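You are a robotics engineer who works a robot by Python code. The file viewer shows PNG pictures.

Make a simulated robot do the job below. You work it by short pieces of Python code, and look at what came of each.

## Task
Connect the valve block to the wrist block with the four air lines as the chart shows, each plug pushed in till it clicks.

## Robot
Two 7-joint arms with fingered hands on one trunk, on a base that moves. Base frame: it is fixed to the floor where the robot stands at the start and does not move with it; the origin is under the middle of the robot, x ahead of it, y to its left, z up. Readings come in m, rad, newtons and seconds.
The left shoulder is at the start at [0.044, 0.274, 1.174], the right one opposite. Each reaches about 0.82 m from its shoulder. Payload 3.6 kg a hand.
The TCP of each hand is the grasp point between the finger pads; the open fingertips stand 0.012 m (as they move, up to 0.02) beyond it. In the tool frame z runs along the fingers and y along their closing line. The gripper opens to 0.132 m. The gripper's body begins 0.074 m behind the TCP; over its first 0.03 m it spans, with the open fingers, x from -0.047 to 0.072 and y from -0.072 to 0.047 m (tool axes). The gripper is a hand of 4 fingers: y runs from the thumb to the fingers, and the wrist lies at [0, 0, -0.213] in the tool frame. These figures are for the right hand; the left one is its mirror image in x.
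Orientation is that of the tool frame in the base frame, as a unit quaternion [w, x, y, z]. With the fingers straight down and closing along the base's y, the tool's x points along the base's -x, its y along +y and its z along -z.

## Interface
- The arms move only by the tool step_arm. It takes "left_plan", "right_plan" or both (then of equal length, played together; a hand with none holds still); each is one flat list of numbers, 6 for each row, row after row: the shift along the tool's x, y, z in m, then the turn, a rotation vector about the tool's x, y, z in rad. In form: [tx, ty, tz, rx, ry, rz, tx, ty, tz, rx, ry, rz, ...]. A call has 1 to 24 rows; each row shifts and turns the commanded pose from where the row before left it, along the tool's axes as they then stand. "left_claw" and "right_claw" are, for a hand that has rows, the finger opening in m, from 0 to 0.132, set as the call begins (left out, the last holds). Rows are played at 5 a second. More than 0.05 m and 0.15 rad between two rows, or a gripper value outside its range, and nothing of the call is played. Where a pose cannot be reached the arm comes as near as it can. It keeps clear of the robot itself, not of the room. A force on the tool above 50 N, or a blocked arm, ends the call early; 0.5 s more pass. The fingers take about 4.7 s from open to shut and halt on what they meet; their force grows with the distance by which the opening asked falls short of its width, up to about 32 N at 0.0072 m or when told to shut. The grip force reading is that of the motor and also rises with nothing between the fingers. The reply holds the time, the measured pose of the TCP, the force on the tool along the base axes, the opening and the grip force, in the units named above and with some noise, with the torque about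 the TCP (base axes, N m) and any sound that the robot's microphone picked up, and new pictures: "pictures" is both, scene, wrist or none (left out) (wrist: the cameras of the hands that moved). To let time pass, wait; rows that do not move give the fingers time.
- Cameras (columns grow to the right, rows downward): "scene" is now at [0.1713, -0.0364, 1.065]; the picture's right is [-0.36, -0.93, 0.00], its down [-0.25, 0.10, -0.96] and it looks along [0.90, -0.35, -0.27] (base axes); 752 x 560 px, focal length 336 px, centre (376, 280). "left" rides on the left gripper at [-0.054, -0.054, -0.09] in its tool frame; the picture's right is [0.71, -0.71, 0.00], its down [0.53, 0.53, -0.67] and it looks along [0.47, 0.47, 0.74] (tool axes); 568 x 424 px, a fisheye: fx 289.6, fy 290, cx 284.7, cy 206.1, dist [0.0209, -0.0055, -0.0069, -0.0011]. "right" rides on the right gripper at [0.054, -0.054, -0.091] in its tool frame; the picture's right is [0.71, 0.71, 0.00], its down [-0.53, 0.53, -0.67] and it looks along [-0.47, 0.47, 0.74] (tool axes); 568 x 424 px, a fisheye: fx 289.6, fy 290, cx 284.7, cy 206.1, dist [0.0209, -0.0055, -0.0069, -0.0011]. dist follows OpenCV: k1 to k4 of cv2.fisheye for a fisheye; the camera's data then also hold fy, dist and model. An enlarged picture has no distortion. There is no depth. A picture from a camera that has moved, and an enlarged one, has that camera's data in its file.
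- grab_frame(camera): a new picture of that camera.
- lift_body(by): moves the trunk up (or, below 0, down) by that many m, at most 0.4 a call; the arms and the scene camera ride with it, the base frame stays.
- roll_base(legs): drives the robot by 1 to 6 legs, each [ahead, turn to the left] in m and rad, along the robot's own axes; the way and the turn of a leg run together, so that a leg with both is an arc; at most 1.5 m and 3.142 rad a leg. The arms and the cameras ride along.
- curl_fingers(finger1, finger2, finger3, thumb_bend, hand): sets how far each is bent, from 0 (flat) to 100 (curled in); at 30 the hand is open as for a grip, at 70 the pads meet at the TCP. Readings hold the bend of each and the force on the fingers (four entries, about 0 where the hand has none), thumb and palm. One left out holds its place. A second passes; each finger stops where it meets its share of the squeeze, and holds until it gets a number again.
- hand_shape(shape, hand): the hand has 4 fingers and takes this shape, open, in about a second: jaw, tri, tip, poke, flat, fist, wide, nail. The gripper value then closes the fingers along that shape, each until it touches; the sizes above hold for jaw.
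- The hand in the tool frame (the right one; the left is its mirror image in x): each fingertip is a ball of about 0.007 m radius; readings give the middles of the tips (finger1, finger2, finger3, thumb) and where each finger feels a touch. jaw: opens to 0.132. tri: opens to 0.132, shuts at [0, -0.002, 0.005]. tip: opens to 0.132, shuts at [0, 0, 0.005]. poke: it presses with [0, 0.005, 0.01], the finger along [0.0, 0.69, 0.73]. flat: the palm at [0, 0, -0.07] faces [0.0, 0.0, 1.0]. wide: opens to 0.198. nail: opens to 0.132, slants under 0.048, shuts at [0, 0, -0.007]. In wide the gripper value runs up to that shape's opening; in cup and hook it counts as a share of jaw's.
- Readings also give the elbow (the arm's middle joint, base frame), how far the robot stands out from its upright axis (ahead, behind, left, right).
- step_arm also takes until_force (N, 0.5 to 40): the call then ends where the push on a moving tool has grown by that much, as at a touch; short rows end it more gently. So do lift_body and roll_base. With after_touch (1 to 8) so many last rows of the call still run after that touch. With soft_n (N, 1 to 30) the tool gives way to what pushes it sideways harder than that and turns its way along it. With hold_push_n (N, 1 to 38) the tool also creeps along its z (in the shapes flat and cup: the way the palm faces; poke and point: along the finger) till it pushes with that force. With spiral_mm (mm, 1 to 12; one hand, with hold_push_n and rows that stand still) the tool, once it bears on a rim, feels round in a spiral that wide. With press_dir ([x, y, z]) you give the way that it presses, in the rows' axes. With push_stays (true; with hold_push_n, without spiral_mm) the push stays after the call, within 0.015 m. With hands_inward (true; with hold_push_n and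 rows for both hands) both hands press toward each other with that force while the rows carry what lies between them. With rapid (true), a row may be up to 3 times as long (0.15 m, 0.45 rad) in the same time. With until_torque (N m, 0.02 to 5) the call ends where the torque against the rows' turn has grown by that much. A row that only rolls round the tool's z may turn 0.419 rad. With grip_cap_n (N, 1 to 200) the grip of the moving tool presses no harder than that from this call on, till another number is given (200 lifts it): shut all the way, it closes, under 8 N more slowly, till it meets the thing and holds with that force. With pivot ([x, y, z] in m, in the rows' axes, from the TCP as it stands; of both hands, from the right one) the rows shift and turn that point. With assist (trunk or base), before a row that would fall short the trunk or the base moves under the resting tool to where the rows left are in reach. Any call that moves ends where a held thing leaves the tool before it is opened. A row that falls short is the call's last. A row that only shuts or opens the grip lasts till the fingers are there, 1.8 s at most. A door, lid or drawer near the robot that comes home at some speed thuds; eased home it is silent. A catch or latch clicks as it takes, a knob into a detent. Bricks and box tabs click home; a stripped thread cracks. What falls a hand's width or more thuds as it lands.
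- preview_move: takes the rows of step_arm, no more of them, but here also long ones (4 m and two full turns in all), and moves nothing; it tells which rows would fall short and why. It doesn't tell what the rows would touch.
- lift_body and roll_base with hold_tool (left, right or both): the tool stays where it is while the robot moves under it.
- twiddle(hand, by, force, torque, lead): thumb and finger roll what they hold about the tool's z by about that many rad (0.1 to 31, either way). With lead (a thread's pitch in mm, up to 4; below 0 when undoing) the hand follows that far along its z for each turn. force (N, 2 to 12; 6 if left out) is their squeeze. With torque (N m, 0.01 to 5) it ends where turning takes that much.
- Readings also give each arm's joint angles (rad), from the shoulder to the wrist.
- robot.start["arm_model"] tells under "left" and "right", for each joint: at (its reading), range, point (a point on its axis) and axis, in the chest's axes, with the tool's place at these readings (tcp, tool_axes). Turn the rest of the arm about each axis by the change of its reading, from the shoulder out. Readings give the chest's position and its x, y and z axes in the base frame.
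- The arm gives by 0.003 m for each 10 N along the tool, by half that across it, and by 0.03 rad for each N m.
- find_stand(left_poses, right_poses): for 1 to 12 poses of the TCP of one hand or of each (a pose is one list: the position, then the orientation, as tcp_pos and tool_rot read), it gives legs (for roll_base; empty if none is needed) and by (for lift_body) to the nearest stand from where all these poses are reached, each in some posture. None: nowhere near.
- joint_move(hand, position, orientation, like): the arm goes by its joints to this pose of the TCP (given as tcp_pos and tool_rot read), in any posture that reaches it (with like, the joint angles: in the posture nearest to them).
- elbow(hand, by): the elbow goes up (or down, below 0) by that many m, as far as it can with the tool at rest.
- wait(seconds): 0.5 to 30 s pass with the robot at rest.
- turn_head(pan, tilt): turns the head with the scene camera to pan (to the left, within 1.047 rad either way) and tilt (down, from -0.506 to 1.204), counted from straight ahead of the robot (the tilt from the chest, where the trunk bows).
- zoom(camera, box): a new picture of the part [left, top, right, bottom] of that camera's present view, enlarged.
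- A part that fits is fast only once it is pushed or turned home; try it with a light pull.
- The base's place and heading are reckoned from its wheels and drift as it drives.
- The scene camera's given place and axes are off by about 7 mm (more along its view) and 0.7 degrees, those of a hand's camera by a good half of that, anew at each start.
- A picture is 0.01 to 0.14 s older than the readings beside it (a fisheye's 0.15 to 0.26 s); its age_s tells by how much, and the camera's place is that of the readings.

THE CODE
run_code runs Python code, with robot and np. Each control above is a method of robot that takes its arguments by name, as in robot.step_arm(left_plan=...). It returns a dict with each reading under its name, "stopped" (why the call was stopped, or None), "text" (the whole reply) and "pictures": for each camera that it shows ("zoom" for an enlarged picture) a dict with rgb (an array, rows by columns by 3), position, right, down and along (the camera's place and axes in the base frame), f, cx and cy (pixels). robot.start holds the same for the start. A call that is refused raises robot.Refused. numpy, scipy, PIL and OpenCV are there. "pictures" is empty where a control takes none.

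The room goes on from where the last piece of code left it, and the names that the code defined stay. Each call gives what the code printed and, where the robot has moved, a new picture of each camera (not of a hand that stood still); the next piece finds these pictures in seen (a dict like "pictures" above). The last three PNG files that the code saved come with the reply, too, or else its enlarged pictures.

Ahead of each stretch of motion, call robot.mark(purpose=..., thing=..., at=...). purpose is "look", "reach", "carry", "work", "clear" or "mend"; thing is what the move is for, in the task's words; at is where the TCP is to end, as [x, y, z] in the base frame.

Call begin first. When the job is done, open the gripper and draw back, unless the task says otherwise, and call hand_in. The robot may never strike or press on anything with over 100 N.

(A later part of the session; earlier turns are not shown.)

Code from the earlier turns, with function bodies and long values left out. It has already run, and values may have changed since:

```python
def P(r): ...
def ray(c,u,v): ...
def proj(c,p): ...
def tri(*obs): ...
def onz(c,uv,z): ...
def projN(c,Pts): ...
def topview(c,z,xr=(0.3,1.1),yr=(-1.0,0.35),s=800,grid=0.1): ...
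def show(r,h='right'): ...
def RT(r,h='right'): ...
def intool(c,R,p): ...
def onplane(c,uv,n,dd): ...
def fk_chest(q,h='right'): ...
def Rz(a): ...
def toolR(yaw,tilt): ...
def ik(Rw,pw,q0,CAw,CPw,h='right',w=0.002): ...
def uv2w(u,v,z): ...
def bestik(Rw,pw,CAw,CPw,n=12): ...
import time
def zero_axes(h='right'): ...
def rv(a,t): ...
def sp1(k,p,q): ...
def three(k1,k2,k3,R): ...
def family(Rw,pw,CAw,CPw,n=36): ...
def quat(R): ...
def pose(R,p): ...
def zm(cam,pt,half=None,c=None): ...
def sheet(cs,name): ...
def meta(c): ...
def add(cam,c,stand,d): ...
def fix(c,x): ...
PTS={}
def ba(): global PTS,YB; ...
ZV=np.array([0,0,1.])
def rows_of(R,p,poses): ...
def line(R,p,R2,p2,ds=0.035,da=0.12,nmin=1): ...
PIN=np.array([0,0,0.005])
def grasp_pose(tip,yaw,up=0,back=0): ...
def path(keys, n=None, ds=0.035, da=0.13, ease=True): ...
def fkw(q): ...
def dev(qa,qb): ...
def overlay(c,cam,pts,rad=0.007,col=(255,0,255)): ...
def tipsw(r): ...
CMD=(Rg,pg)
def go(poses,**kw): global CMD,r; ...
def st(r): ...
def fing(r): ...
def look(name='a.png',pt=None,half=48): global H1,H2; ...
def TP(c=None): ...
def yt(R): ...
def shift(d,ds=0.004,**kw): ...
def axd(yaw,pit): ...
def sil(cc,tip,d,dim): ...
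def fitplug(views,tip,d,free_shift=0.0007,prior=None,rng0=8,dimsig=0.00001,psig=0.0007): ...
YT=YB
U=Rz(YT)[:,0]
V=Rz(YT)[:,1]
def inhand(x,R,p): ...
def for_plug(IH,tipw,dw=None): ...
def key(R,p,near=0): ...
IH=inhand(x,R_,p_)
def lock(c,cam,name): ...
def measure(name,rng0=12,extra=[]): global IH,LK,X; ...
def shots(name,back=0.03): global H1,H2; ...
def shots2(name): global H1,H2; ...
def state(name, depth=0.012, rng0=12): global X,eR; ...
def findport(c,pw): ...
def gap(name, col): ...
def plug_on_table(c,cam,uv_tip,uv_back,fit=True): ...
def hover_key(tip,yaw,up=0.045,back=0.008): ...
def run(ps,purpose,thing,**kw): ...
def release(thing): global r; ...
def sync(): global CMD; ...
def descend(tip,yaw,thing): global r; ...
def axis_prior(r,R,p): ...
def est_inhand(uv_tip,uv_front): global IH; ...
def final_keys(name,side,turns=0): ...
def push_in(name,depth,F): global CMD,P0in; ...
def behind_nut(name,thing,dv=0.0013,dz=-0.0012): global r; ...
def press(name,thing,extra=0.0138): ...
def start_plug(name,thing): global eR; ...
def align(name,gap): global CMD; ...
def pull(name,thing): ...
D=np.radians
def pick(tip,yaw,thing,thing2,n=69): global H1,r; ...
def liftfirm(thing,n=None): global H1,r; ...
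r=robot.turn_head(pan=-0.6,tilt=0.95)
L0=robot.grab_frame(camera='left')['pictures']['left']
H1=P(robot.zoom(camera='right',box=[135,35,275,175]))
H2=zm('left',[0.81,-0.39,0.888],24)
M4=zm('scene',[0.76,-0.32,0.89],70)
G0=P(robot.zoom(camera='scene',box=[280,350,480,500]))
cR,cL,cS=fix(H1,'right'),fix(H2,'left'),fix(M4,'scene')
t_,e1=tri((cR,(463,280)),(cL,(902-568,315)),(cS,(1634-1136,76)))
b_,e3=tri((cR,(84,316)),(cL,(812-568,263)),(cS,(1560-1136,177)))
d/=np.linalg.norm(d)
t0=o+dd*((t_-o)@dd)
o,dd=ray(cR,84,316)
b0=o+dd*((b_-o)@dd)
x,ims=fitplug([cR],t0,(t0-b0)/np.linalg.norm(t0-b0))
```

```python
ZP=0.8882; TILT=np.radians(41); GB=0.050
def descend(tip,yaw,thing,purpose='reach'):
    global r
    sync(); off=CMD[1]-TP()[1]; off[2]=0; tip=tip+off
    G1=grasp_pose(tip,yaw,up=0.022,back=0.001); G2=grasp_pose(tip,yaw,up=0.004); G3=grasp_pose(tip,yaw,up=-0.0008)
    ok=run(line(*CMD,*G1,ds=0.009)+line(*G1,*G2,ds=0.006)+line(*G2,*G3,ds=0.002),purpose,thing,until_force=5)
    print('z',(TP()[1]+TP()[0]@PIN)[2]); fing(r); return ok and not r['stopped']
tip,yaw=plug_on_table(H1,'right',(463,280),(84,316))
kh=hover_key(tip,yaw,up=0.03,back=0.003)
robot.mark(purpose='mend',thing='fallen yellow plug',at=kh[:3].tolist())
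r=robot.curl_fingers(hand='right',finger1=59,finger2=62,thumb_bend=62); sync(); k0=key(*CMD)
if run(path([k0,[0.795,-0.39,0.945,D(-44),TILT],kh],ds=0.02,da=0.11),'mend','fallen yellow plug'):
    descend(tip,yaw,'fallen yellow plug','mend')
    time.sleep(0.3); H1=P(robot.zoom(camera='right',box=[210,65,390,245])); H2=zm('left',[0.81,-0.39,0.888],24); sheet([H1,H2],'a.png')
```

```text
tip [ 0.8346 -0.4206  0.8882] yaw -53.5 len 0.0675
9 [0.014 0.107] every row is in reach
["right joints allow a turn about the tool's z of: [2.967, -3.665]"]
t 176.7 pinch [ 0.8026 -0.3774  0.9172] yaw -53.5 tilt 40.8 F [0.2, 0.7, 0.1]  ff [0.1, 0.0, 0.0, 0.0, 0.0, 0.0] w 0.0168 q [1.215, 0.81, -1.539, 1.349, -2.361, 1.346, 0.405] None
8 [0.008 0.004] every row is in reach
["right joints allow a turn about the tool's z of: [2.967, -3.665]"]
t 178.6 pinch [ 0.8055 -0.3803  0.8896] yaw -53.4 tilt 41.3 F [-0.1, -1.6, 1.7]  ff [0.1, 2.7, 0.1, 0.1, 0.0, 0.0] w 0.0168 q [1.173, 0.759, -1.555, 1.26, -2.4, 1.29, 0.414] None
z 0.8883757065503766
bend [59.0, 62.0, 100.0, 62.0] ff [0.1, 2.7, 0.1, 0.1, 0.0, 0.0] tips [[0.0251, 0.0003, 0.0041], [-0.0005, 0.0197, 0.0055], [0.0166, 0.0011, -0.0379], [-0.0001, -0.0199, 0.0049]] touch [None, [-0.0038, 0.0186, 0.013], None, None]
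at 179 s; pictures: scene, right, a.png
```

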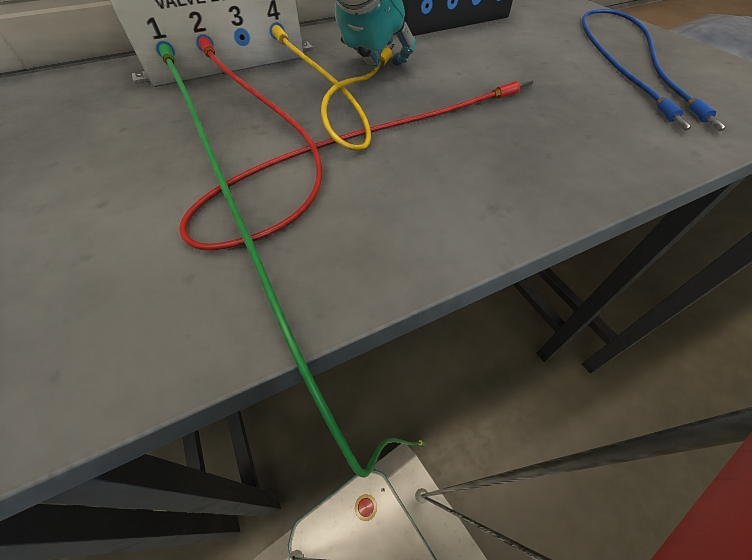

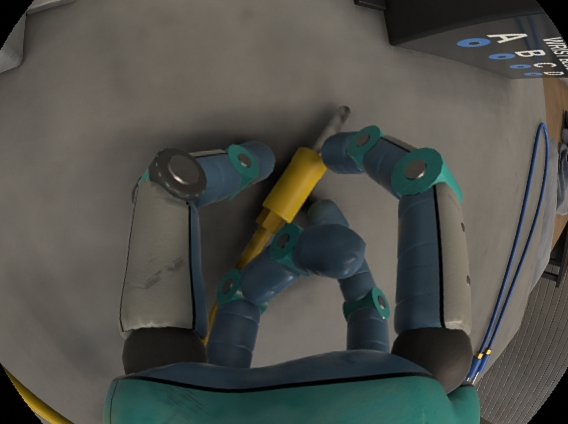

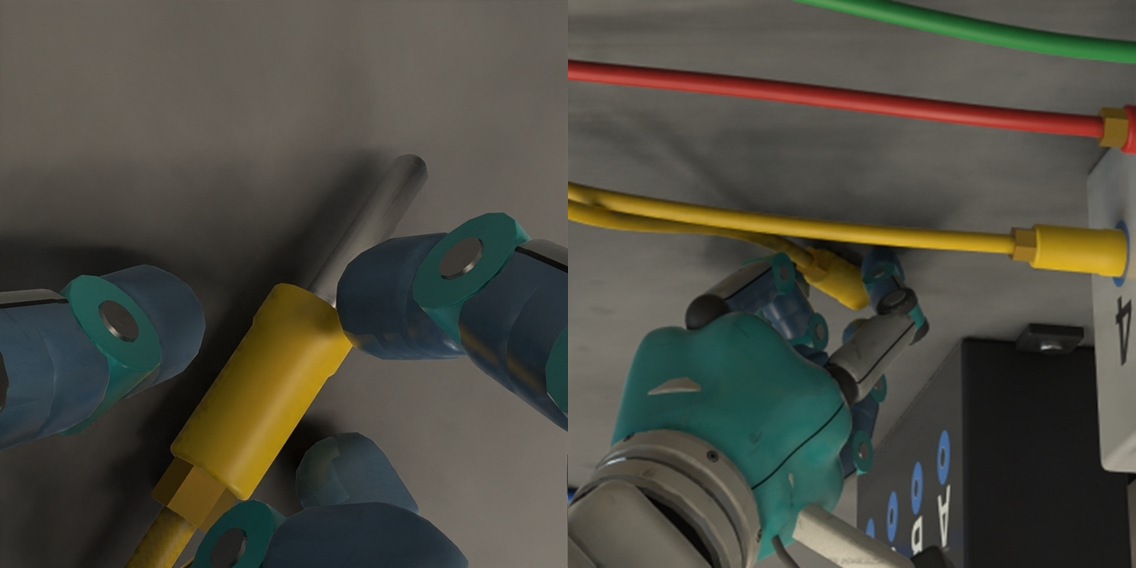

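```python
def seat(r):
    ft=np.array(r['right_fingertips']); t=r.get('right_touch') or [None]*4; R,_=RT(r); o=[]
    for i in(1,3):
        if t[i] is not None: d=R@(np.array(t[i])-ft[i]); o.append(round(float(np.degrees(np.arcsin(-d[2]/np.linalg.norm(d)))),0))
    print('contact angles below the tips',o)
shift([0,0,0.0006])
r=robot.curl_fingers(hand='right',finger2=67,thumb_bend=67); st(r); fing(r); seat(r); ff=r['right_finger forces']
if min(ff[1],ff[4])>1.2:
    robot.mark(purpose='carry',thing='yellow air line plug to wrist port A',at=(CMD[1]+0.008*ZV).tolist())
    shift([0,0,0.008],ds=0.004); st(r); fing(r); seat(r)
time.sleep(0.3); H1=P(robot.zoom(camera='right',box=[220,55,400,235])); M4=zm('scene',[0.81,-0.39,0.89],50); sheet([H1,M4],'a.png')
```

```text
["right joints allow a turn about the tool's z of: [2.967, -3.665]"]
t 180.6 pinch [ 0.8064 -0.3792  0.8862] yaw -53.5 tilt 41.2 F [-0.2, -0.4, -0.6] [-0.22, 0.25, 3.9] ff [0.0, 0.9, 0.0, 0.0, 0.8, 0.0] w 0.0151 q [1.173, 0.756, -1.555, 1.257, -2.398, 1.29, 0.412] None
bend [59.0, 70.0, 100.0, 61.0] ff [0.0, 0.9, 0.0, 0.0, 0.8, 0.0] tips [[0.0251, 0.0003, 0.0041], [-0.0005, 0.0089, 0.0024], [0.0166, 0.0011, -0.0379], [-0.0003, -0.0159, 0.0015]] touch [None, [-0.0001, 0.0035, 0.0038], None, [0.0002, -0.0113, 0.0029]]
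contact angles below the tips [8.0, 9.0]
at 181 s; pictures: scene, right, a.png
```

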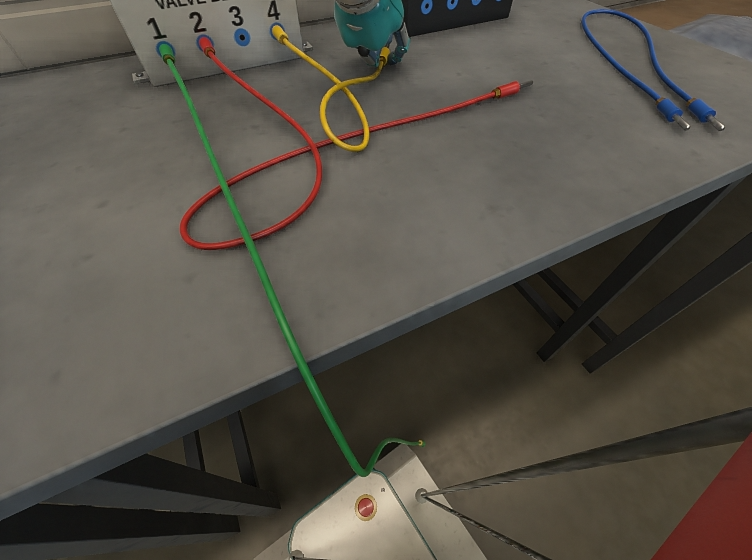

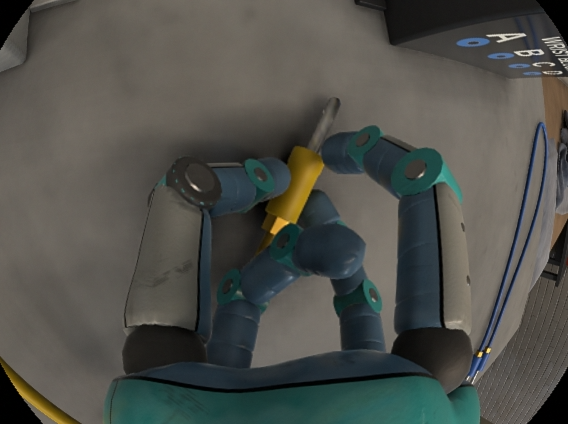

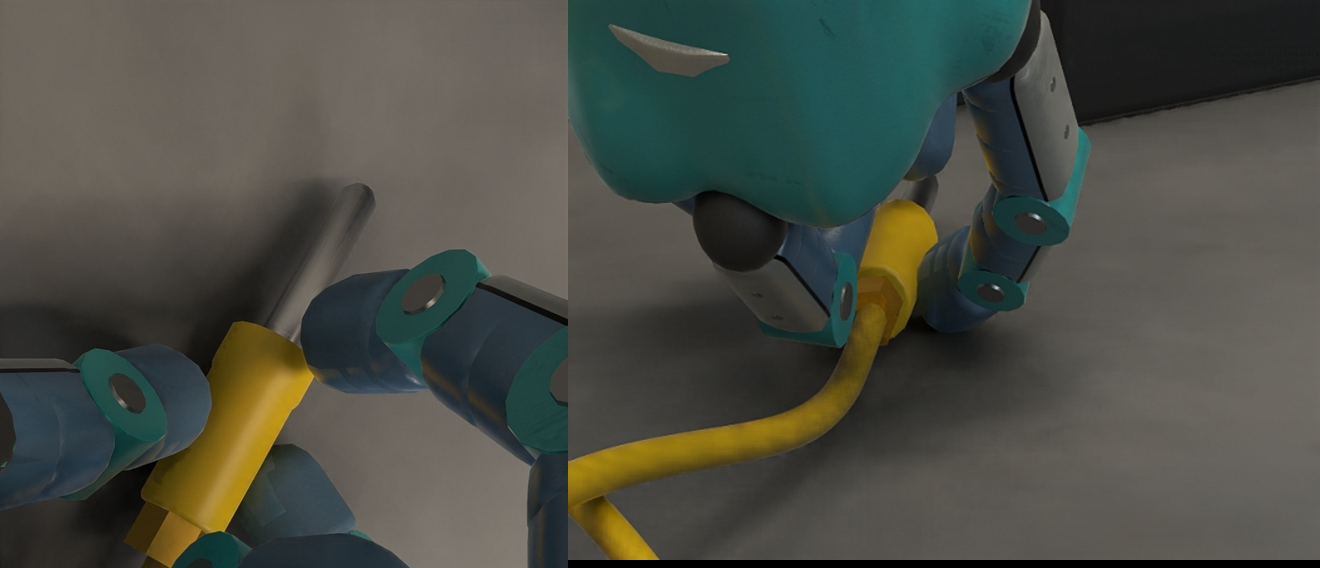

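```python
r=robot.curl_fingers(hand='right',finger2=68.3,thumb_bend=68.3); st(r); fing(r); seat(r); ff=r['right_finger forces']
if min(ff[1],ff[4])>1.8:
    robot.mark(purpose='carry',thing='yellow air line plug to wrist port A',at=(CMD[1]+0.008*ZV).tolist())
    shift([0,0,0.009],ds=0.003); st(r); fing(r); seat(r)
time.sleep(0.3); H1=P(robot.zoom(camera='right',box=[220,55,400,235])); M4=zm('scene',[0.81,-0.39,0.89],50); sheet([H1,M4],'a.png')
```

```text
t 182.5 pinch [ 0.8061 -0.38    0.8898] yaw -53.4 tilt 41.3 F [0.9, -0.6, 4.5] [-0.65, 0.09, 3.66] ff [0.0, 2.4, 0.0, 0.0, 5.7, 0.0] w 0.0154 q [1.173, 0.759, -1.555, 1.262, -2.4, 1.292, 0.415] None
bend [59.0, 70.0, 100.0, 65.0] ff [0.0, 2.4, 0.0, 0.0, 5.7, 0.0] tips [[0.0251, 0.0003, 0.0041], [0.0, 0.007, 0.0038], [0.0166, 0.0011, -0.0379], [0.0, -0.0172, 0.0066]] touch [None, [-0.0006, 0.0022, 0.0053], None, [-0.0019, -0.0165, 0.0095]]
contact angles below the tips [17.0, 76.0]
["right joints allow a turn about the tool's z of: [2.967, -3.665]", 'stopped in row 2 (right hand): the held thing left the tool; the commanded pose is now the measured one']
t 183.2 pinch [ 0.8048 -0.3802  0.8896] yaw -53.6 tilt 41.3 F [0.2, -0.3, 0.9]  ff [0.1, 2.2, 0.0, 0.1, 2.2, 0.1] w 0.0111 q [1.176, 0.763, -1.555, 1.269, -2.398, 1.297, 0.414] stopped in row 2 (right hand): the held thing left the tool; the commanded pose is now the measured one
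bend [59.0, 63.0, 100.0, 70.0] ff [0.1, 2.2, 0.0, 0.1, 2.2, 0.1] tips [[0.0251, 0.0003, 0.0041], [0.0, 0.0175, 0.0069], [0.0166, 0.0011, -0.0379], [0.0001, -0.0063, 0.0063]] touch [None, [-0.0008, 0.0136, 0.0084], None, [-0.0002, -0.002, 0.0073]]
contact angles below the tips [23.0, 12.0]
at 183 s; pictures: scene, a.png
```

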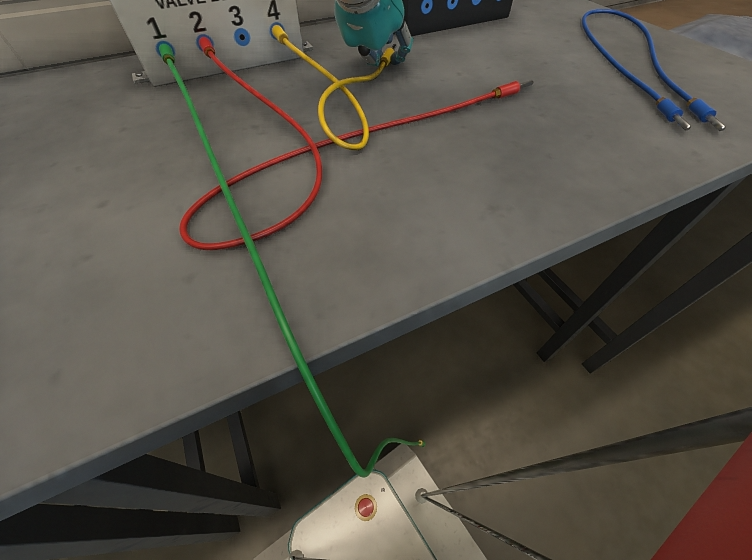

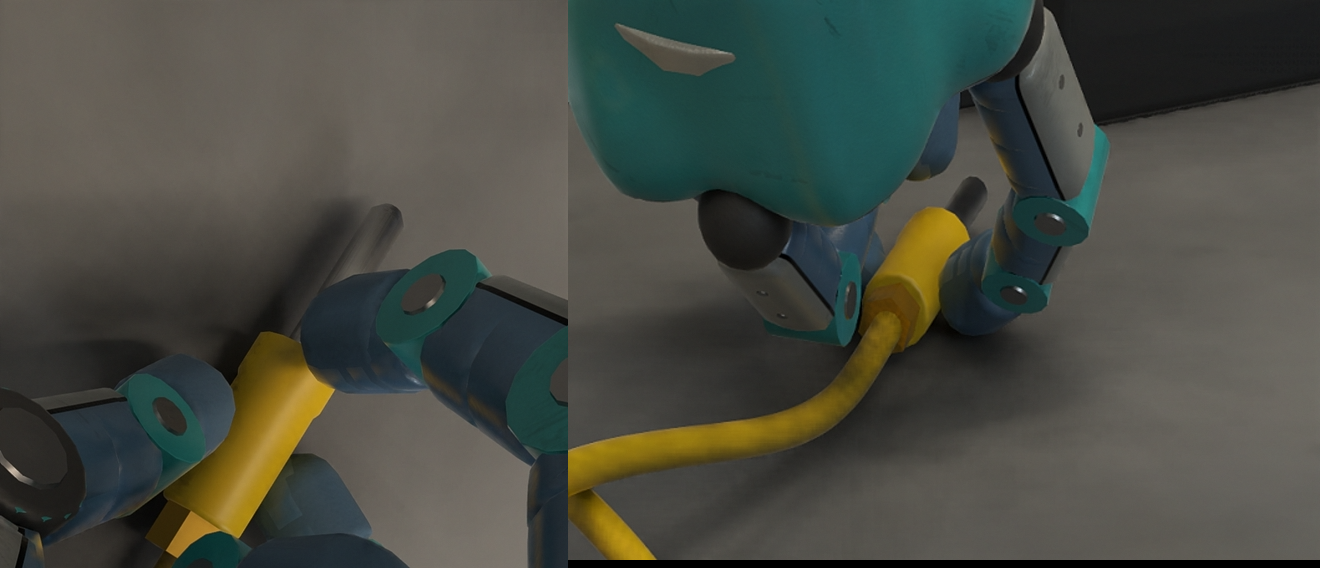

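```python
c=fix(H1,'right'); a,b=onz(c,(393,205),ZP),onz(c,(184,543),ZP); yaw=np.arctan2(*(a-b)[1::-1]); tip=a; print(a,b,np.degrees(yaw),np.linalg.norm(a-b))
TILT=np.radians(37)
sync(); off=CMD[1]-TP()[1]; off[2]=0; G=grasp_pose(tip+off,yaw,up=0.0014)
robot.mark(purpose='mend',thing='yellow plug on the bench',at=G[1].tolist())
r=robot.curl_fingers(hand='right',finger1=58.5,finger2=62.5,thumb_bend=62.5); fing(r); sync()
run(line(*CMD,*G,ds=0.0025,da=0.03),'mend','yellow plug on the bench'); time.sleep(0.3); fing(r); print('z',(TP()[1]+TP()[0]@PIN)[2])
H1=P(robot.zoom(camera='right',box=[220,55,400,235])); M4=zm('scene',[0.81,-0.39,0.89],50); sheet([H1,M4],'a.png')
```

```text
[ 0.8324 -0.4225  0.8882] [ 0.7926 -0.3705  0.8882] -52.57268950261075 0.06542902686310811
bend [58.0, 62.0, 100.0, 62.0] ff [0.0, 0.1, 0.1, 0.0, 0.1, 0.0] tips [[0.0271, -0.0002, 0.0048], [0.0004, 0.0203, 0.005], [0.0166, 0.0011, -0.0379], [0.0002, -0.0201, 0.0069]] touch None
3 [0.001 0.025] every row is in reach
["right joints allow a turn about the tool's z of: [2.967, -3.665]"]
t 185.1 pinch [ 0.8008 -0.3826  0.8902] yaw -52.5 tilt 37.0 F [0.9, 0.4, -0.3]  ff [0.1, 0.1, 0.0, 0.0, 0.1, 0.0] w 0.0187 q [1.173, 0.799, -1.531, 1.288, -2.328, 1.264, 0.349] None
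bend [58.0, 62.0, 100.0, 62.0] ff [0.1, 0.1, 0.0, 0.0, 0.1, 0.0] tips [[0.0271, -0.0002, 0.0048], [0.0004, 0.0203, 0.005], [0.0166, 0.0011, -0.0379], [0.0002, -0.0201, 0.0069]] touch None
z 0.8907039373434826
at 185 s; pictures: scene, right, a.png
```

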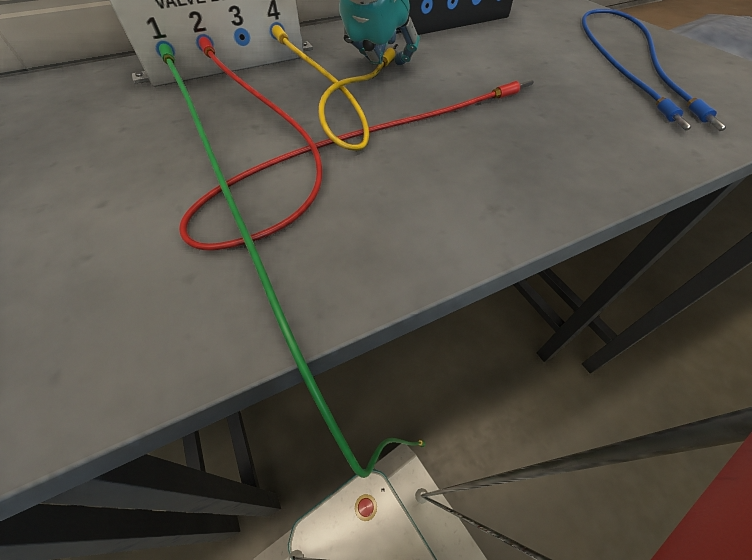

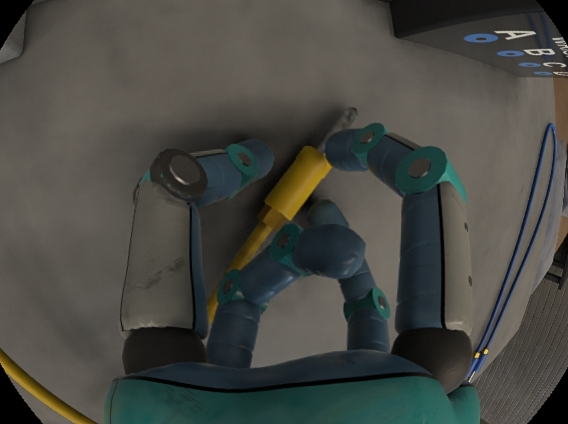

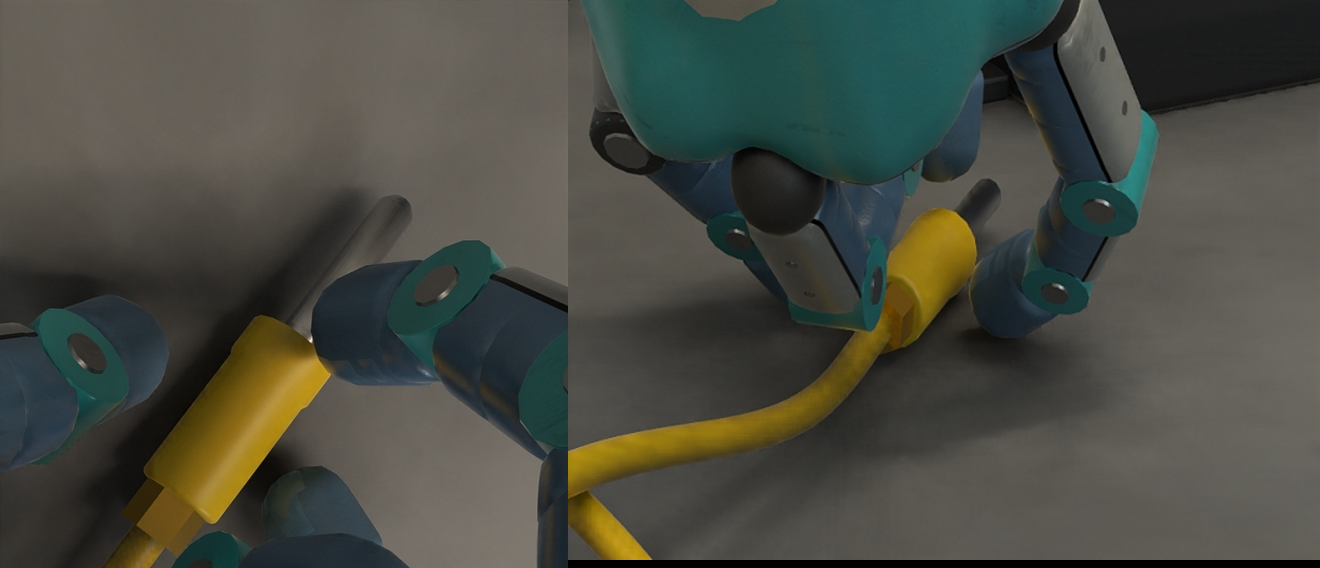

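```python
shift([0,0,-0.0009]); st(r)
r=robot.curl_fingers(hand='right',finger2=67.4,thumb_bend=67.4); st(r); fing(r); seat(r); ff=r['right_finger forces']
if min(ff[1],ff[4])>1.8 and abs(ff[1]-ff[4])<1.2:
    robot.mark(purpose='carry',thing='yellow air line plug to wrist port A',at=(CMD[1]+0.005*ZV).tolist())
    shift([0,0,0.005],ds=0.003); st(r); fing(r); seat(r)
time.sleep(0.3); H1=P(robot.zoom(camera='right',box=[220,55,400,235])); M4=zm('scene',[0.81,-0.39,0.89],50); sheet([H1,M4],'a.png')
```

```text
["right joints allow a turn about the tool's z of: [2.967, -3.665]"]
t 185.6 pinch [ 0.8007 -0.3813  0.8897] yaw -52.5 tilt 37.0 F [-0.1, -0.8, 1.0]  ff [0.1, 0.0, 0.0, 0.0, 0.8, 0.1] w 0.0186 q [1.173, 0.796, -1.529, 1.279, -2.33, 1.26, 0.347] None
t 186.8 pinch [ 0.8018 -0.3817  0.8887] yaw -52.4 tilt 37.3 F [-0.5, 0.1, 3.3] [-0.12, 0.44, 2.45] ff [0.1, 5.5, 0.0, 0.1, 7.8, 0.1] w 0.0139 q [1.173, 0.796, -1.529, 1.283, -2.33, 1.264, 0.349] None
bend [58.0, 66.0, 100.0, 70.0] ff [0.1, 5.5, 0.0, 0.1, 7.8, 0.1] tips [[0.0271, -0.0002, 0.0048], [-0.0001, 0.0133, 0.0062], [0.0166, 0.0011, -0.0379], [0.0001, -0.0093, 0.0079]] touch [None, [-0.0006, 0.0079, 0.0068], None, [-0.0007, -0.0079, 0.0086]]
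contact angles below the tips [8.0, 36.0]
at 187 s; pictures: scene, right, a.png
```

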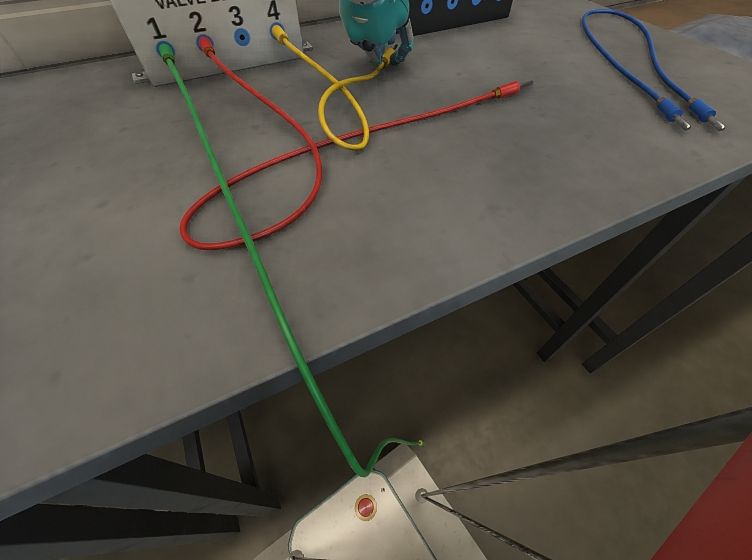

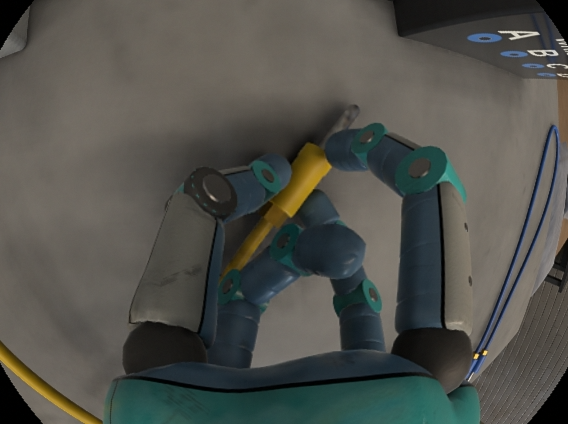

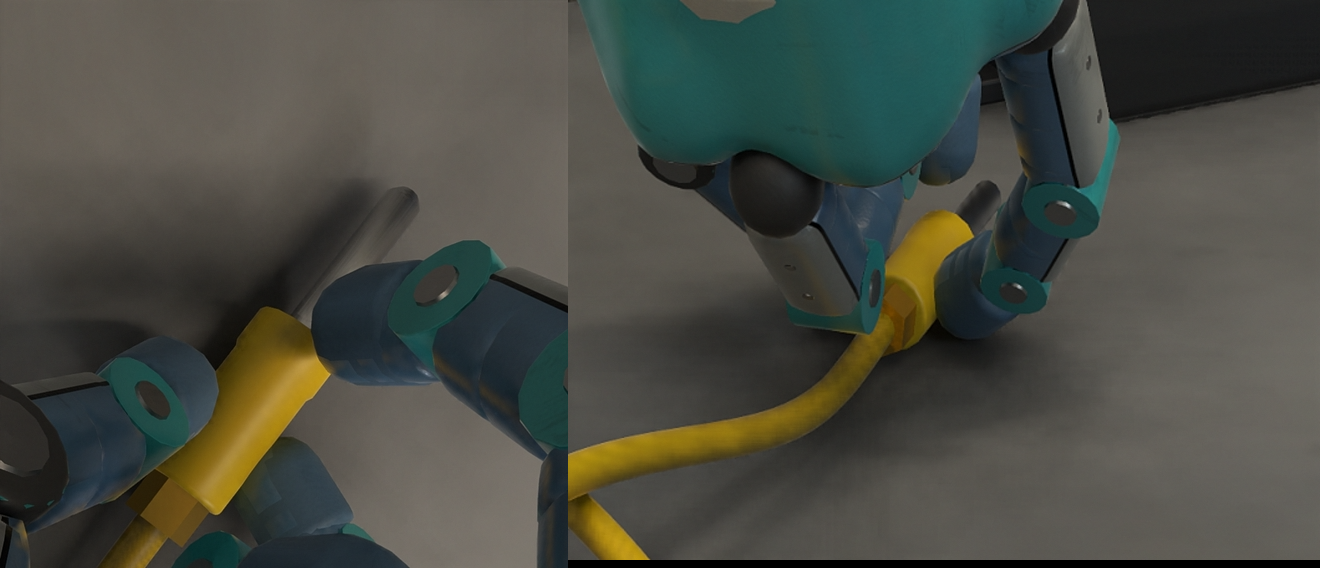

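```python
robot.mark(purpose='carry',thing='yellow air line plug to wrist port A',at=(CMD[1]+0.005*ZV).tolist())
shift([0,0,0.0065],ds=0.0025); st(r); fing(r); seat(r)
time.sleep(0.3); H1=P(robot.zoom(camera='right',box=[220,55,400,235])); M4=zm('scene',[0.81,-0.39,0.89],50); sheet([H1,M4],'a.png')
```

```text
["right joints allow a turn about the tool's z of: [2.967, -3.665]"]
t 187.9 pinch [ 0.8006 -0.3827  0.8948] yaw -52.5 tilt 37.0 F [-0.3, 0.9, -1.4]  ff [0.1, 5.0, 0.0, 0.0, 4.9, 0.1] w 0.0141 q [1.18, 0.808, -1.527, 1.299, -2.325, 1.272, 0.347] None
bend [58.0, 67.0, 100.0, 70.0] ff [0.1, 5.0, 0.0, 0.0, 4.9, 0.1] tips [[0.0271, -0.0002, 0.0048], [0.0004, 0.0117, 0.0051], [0.0166, 0.0011, -0.0379], [0.0001, -0.0107, 0.007]] touch [None, [0.0006, 0.0077, 0.0057], None, [-0.0006, -0.0059, 0.0064]]
contact angles below the tips [5.0, -1.0]
at 188 s; pictures: scene, right, a.png
```

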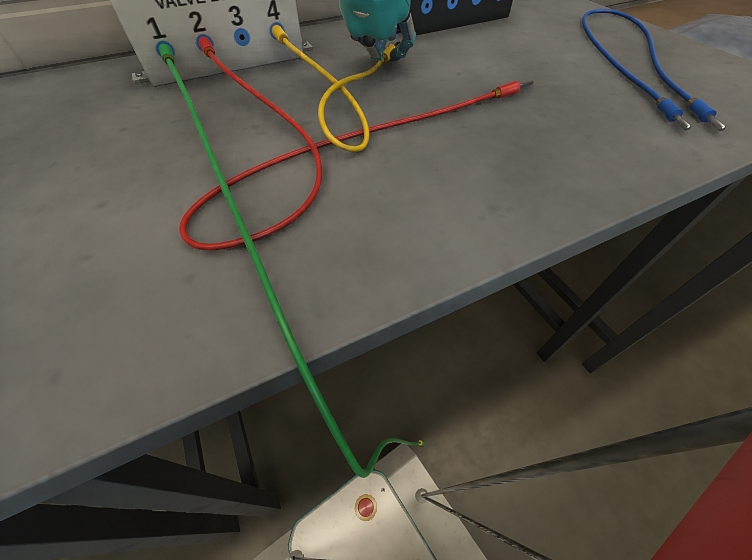

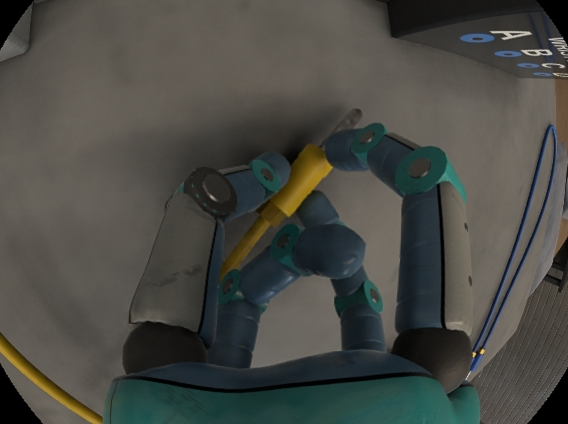

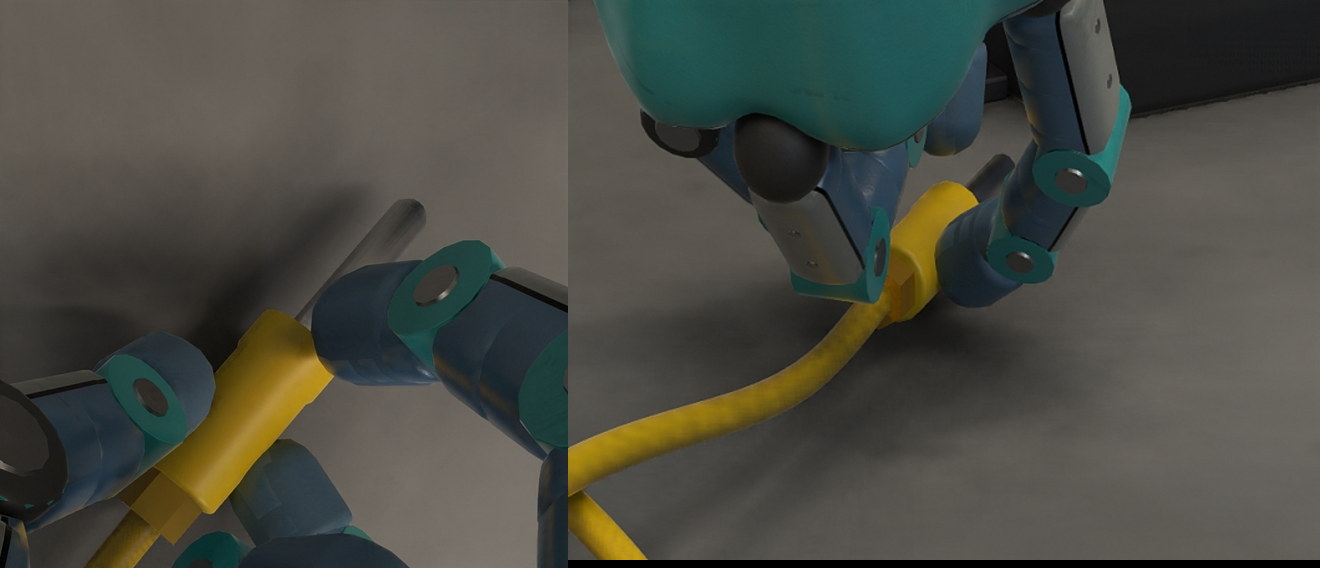

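```python
sheet(est_inhand((418,201),(291,336)),'b.png')
sync(); k0=key(*CMD); kt=final_keys('A',0)[1]; print(kt)
ps=path([k0,[0.79,-0.44,0.90,D(-42),TILT],np.r_[kt[:3]-0.006*U-0.008*ZV+0.008*V,kt[3]-0.15,kt[4]],kt],ds=0.014,da=0.07)
if run(ps,'carry','yellow air line plug to wrist port A'):
    fing(r); seat(r)
    if not r['stopped']: time.sleep(0.3); shots('A'); sheet([H1,H2],'a.png')
```

```text
in hand yaw -6.3 pitch 8.5, tip 49.0 mm ahead (array([0.0386, 0.0048, 0.0358]), array([0.7994, 0.1092, 0.5908]))
[ 0.7977 -0.4966  0.922  -0.0293  0.6364]
17 [0.013 0.066] every row is in reach
["right joints allow a turn about the tool's z of: [4.887, -3.491]"]
t 191.6 pinch [ 0.7985 -0.4953  0.923 ] yaw -1.6 tilt 36.7 F [0.6, -0.2, 0.8]  ff [0.0, 5.3, 0.0, 0.1, 5.1, 0.0] w 0.0145 q [1.194, 1.267, -1.73, 1.377, -1.909, 0.387, -0.82] None
bend [58.0, 68.0, 100.0, 69.0] ff [0.0, 5.3, 0.0, 0.1, 5.1, 0.0] tips [[0.0271, -0.0002, 0.0048], [0.0001, 0.0112, 0.0034], [0.0166, 0.0011, -0.0379], [-0.0003, -0.0119, 0.0081]] touch [None, [0.0009, 0.0063, 0.0054], None, [-0.0009, -0.0081, 0.0066]]
contact angles below the tips [12.0, -12.0]
at 192 s; pictures: scene, right, b.png, a.png
```

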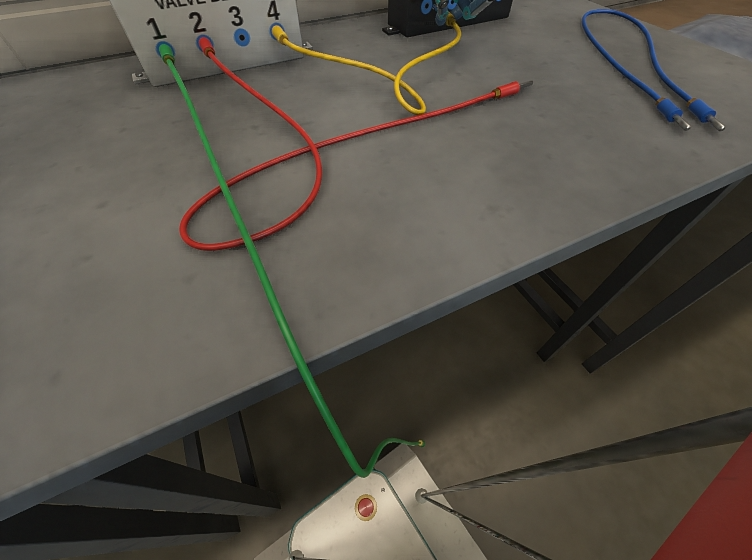

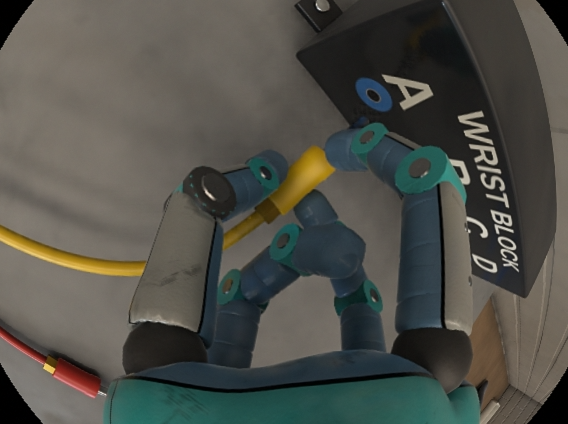

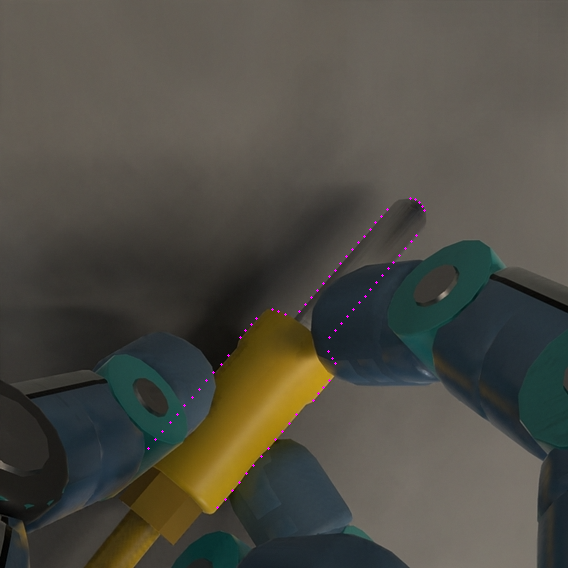

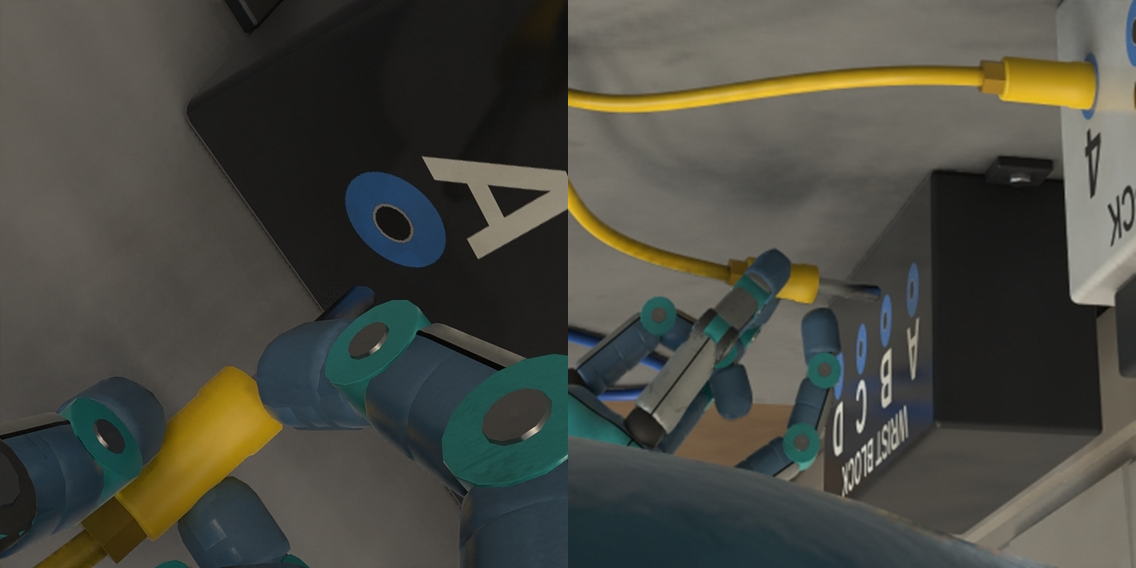

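```python
def init_manual(name,tR,bR,tL,bL):
    global IH
    cR,e=lock(H1,'right',name); cL,_=lock(H2,'left',name); R,p=TP(H1)
    t_,e1=tri((cR,tR),(cL,tL)); b_,e2=tri((cR,bR),(cL,bL)); d=t_-b_; L=np.linalg.norm(d); d/=L; o=t_-PTS[name]
    print('manual: tip',(1000*np.array([o@U,o@V,o[2]])).round(1),'yaw err %.1f pitch %.1f len %.4f'%(np.degrees(np.arctan2(d[1],d[0])-YT),np.degrees(np.arcsin(d[2])),L),e1,e2)
    IH=(R.T@(t_-p-e),R.T@d)
init_manual('A',(373,291),(100,542),(879-568,294),(730-568,270)); eR=measure('A',rng0=8)
```

```text
right port px [393.1 221.4] ring r 0.0105 shift [-0.0004 -0.0019  0.0009]
left port px [344.2 289.4] ring r 0.0106 shift [-0.0008 -0.0002  0.0004]
manual: tip [-12.8  -5.1   1.6] yaw err -5.7 pitch 3.6 len 0.0662 [0.0005, 0.0005] [0.0001, 0.0001]
right port px [393.1 221.4] ring r 0.0105 shift [-0.0004 -0.0019  0.0009]
left port px [344.2 289.4] ring r 0.0106 shift [-0.0008 -0.0002  0.0004]
tip-port u,v,z mm [-12.5  -5.3   1.5] yaw err -6.9 pitch 3.2 resid [-0.  -0.   0.1]
at 192 s; pictures: a.png
```

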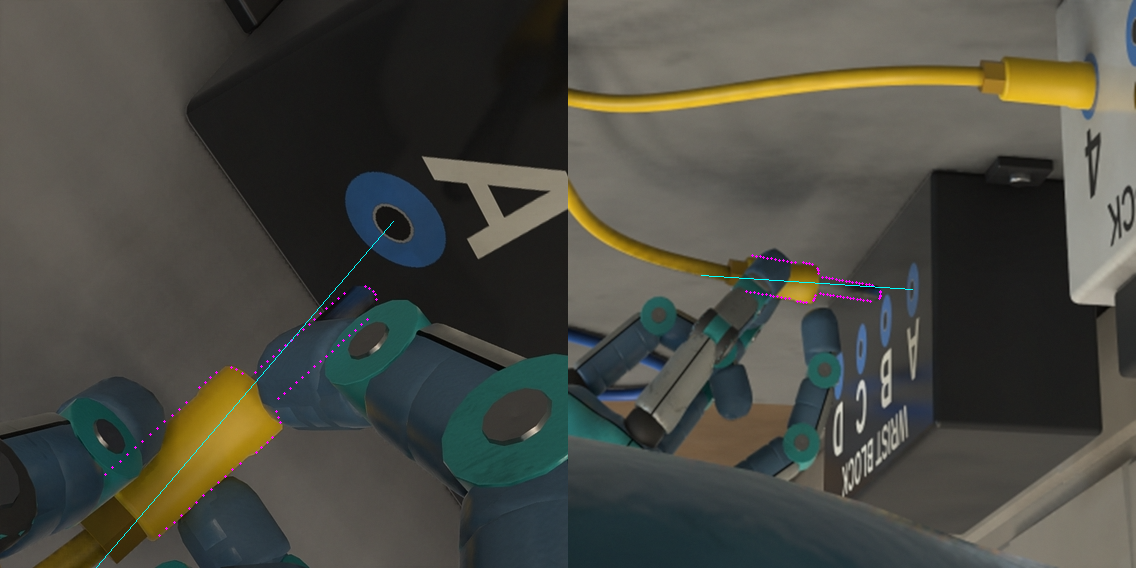

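```python
th='yellow air line plug into wrist port A'
robot.mark(purpose='carry',thing=th,at=for_plug(IH,PTS['A']-0.005*U-eR)[1].tolist())
align('A',0.005); fing(r); seat(r); shots('A'); sheet([H1,H2],'b.png'); eR=measure('A',rng0=8)
```

```text
["right joints allow a turn about the tool's z of: [5.585, -1.571]"]
t 192.8 pinch [ 0.8044 -0.4961  0.9237] yaw 5.2 tilt 33.3 F [0.2, -0.1, -0.4]  ff [0.0, 5.2, 0.1, 0.0, 5.2, 0.1] w 0.0146 q [1.182, 1.237, -1.686, 1.255, -1.468, 0.429, -1.367] None
bend [58.0, 68.0, 100.0, 69.0] ff [0.0, 5.2, 0.1, 0.0, 5.2, 0.1] tips [[0.0271, -0.0002, 0.0048], [0.0001, 0.0112, 0.0034], [0.0166, 0.0011, -0.0379], [-0.0003, -0.0119, 0.0081]] touch [None, [0.0003, 0.0068, 0.0057], None, [-0.0006, -0.0077, 0.0072]]
contact angles below the tips [21.0, -8.0]
right port px [392.3 271.3] ring r 0.0106 shift [ 0.0002 -0.0015  0.001 ]
left port px [344.7 288.9] ring r 0.0106 shift [-0.001  -0.0002  0.0006]
tip-port u,v,z mm [-5.7 -1.   0.3] yaw err -1.0 pitch 0.0 resid [-0.1 -0.   0. ]
at 193 s; pictures: scene, right, b.png, a.png
```

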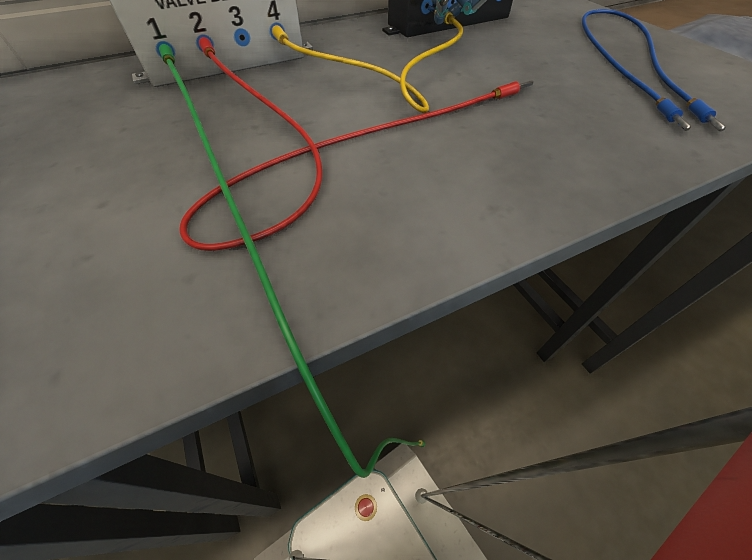

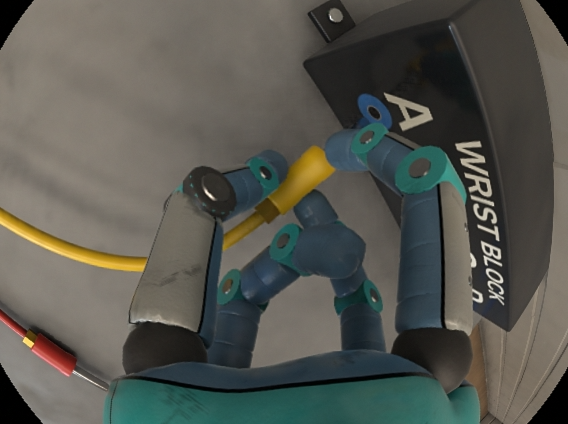

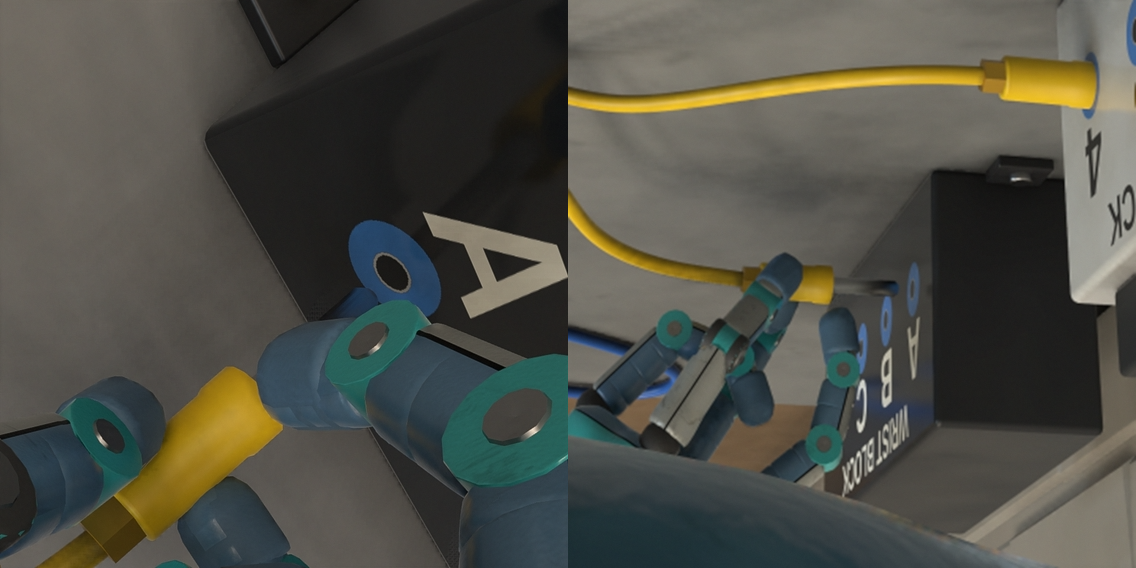

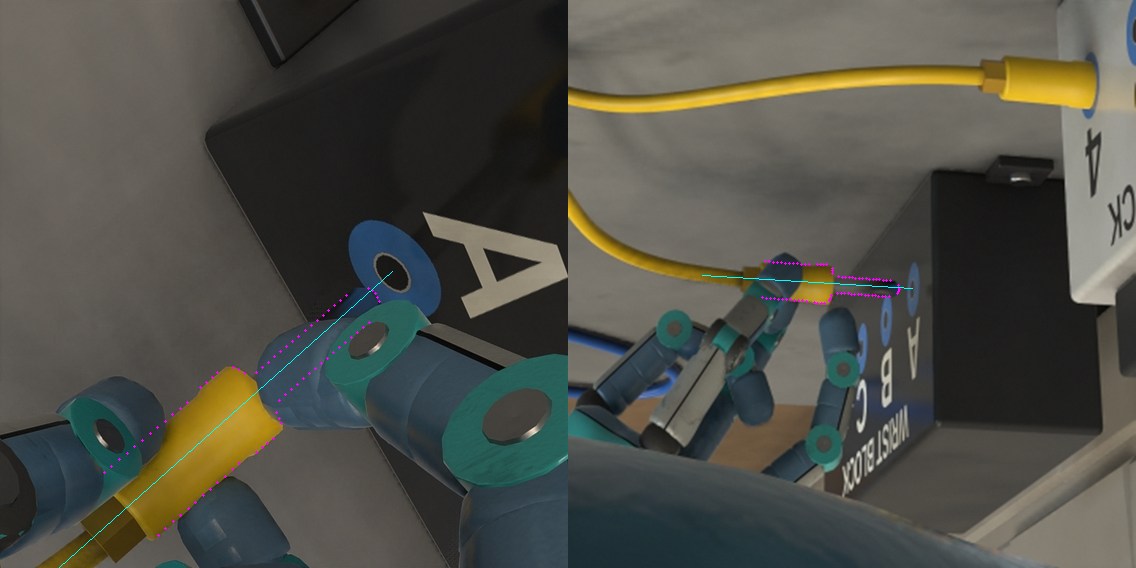

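```python
robot.mark(purpose='work',thing=th,at=for_plug(IH,PTS['A']+0.012*U-eR)[1].tolist())
push_in('A',0.015,8); seat(r); time.sleep(0.3); shots2('A'); sheet([H1,H2],'a.png')
```

```text
["right joints allow a turn about the tool's z of: [5.585, -1.396]"]
t 195.5 pinch [ 0.8213 -0.4992  0.9215] yaw 6.1 tilt 33.1 F [-5.6, 0.9, 0.5]  ff [0.1, 6.1, 0.1, 0.0, 6.2, 0.0] w 0.0148 q [1.15, 1.171, -1.613, 1.121, -1.353, 0.483, -1.541] None
bend [58.0, 69.0, 100.0, 69.0] ff [0.1, 6.1, 0.1, 0.0, 6.2, 0.0] tips [[0.0271, -0.0002, 0.0048], [0.0005, 0.0105, 0.0037], [0.0166, 0.0011, -0.0379], [0.0, -0.0123, 0.0081]] touch [None, [0.0004, 0.0064, 0.0052], None, [-0.0011, -0.009, 0.0069]]
depth 0.010443024128997952
contact angles below the tips [17.0, -6.0]
at 195 s; pictures: scene, right, a.png
```

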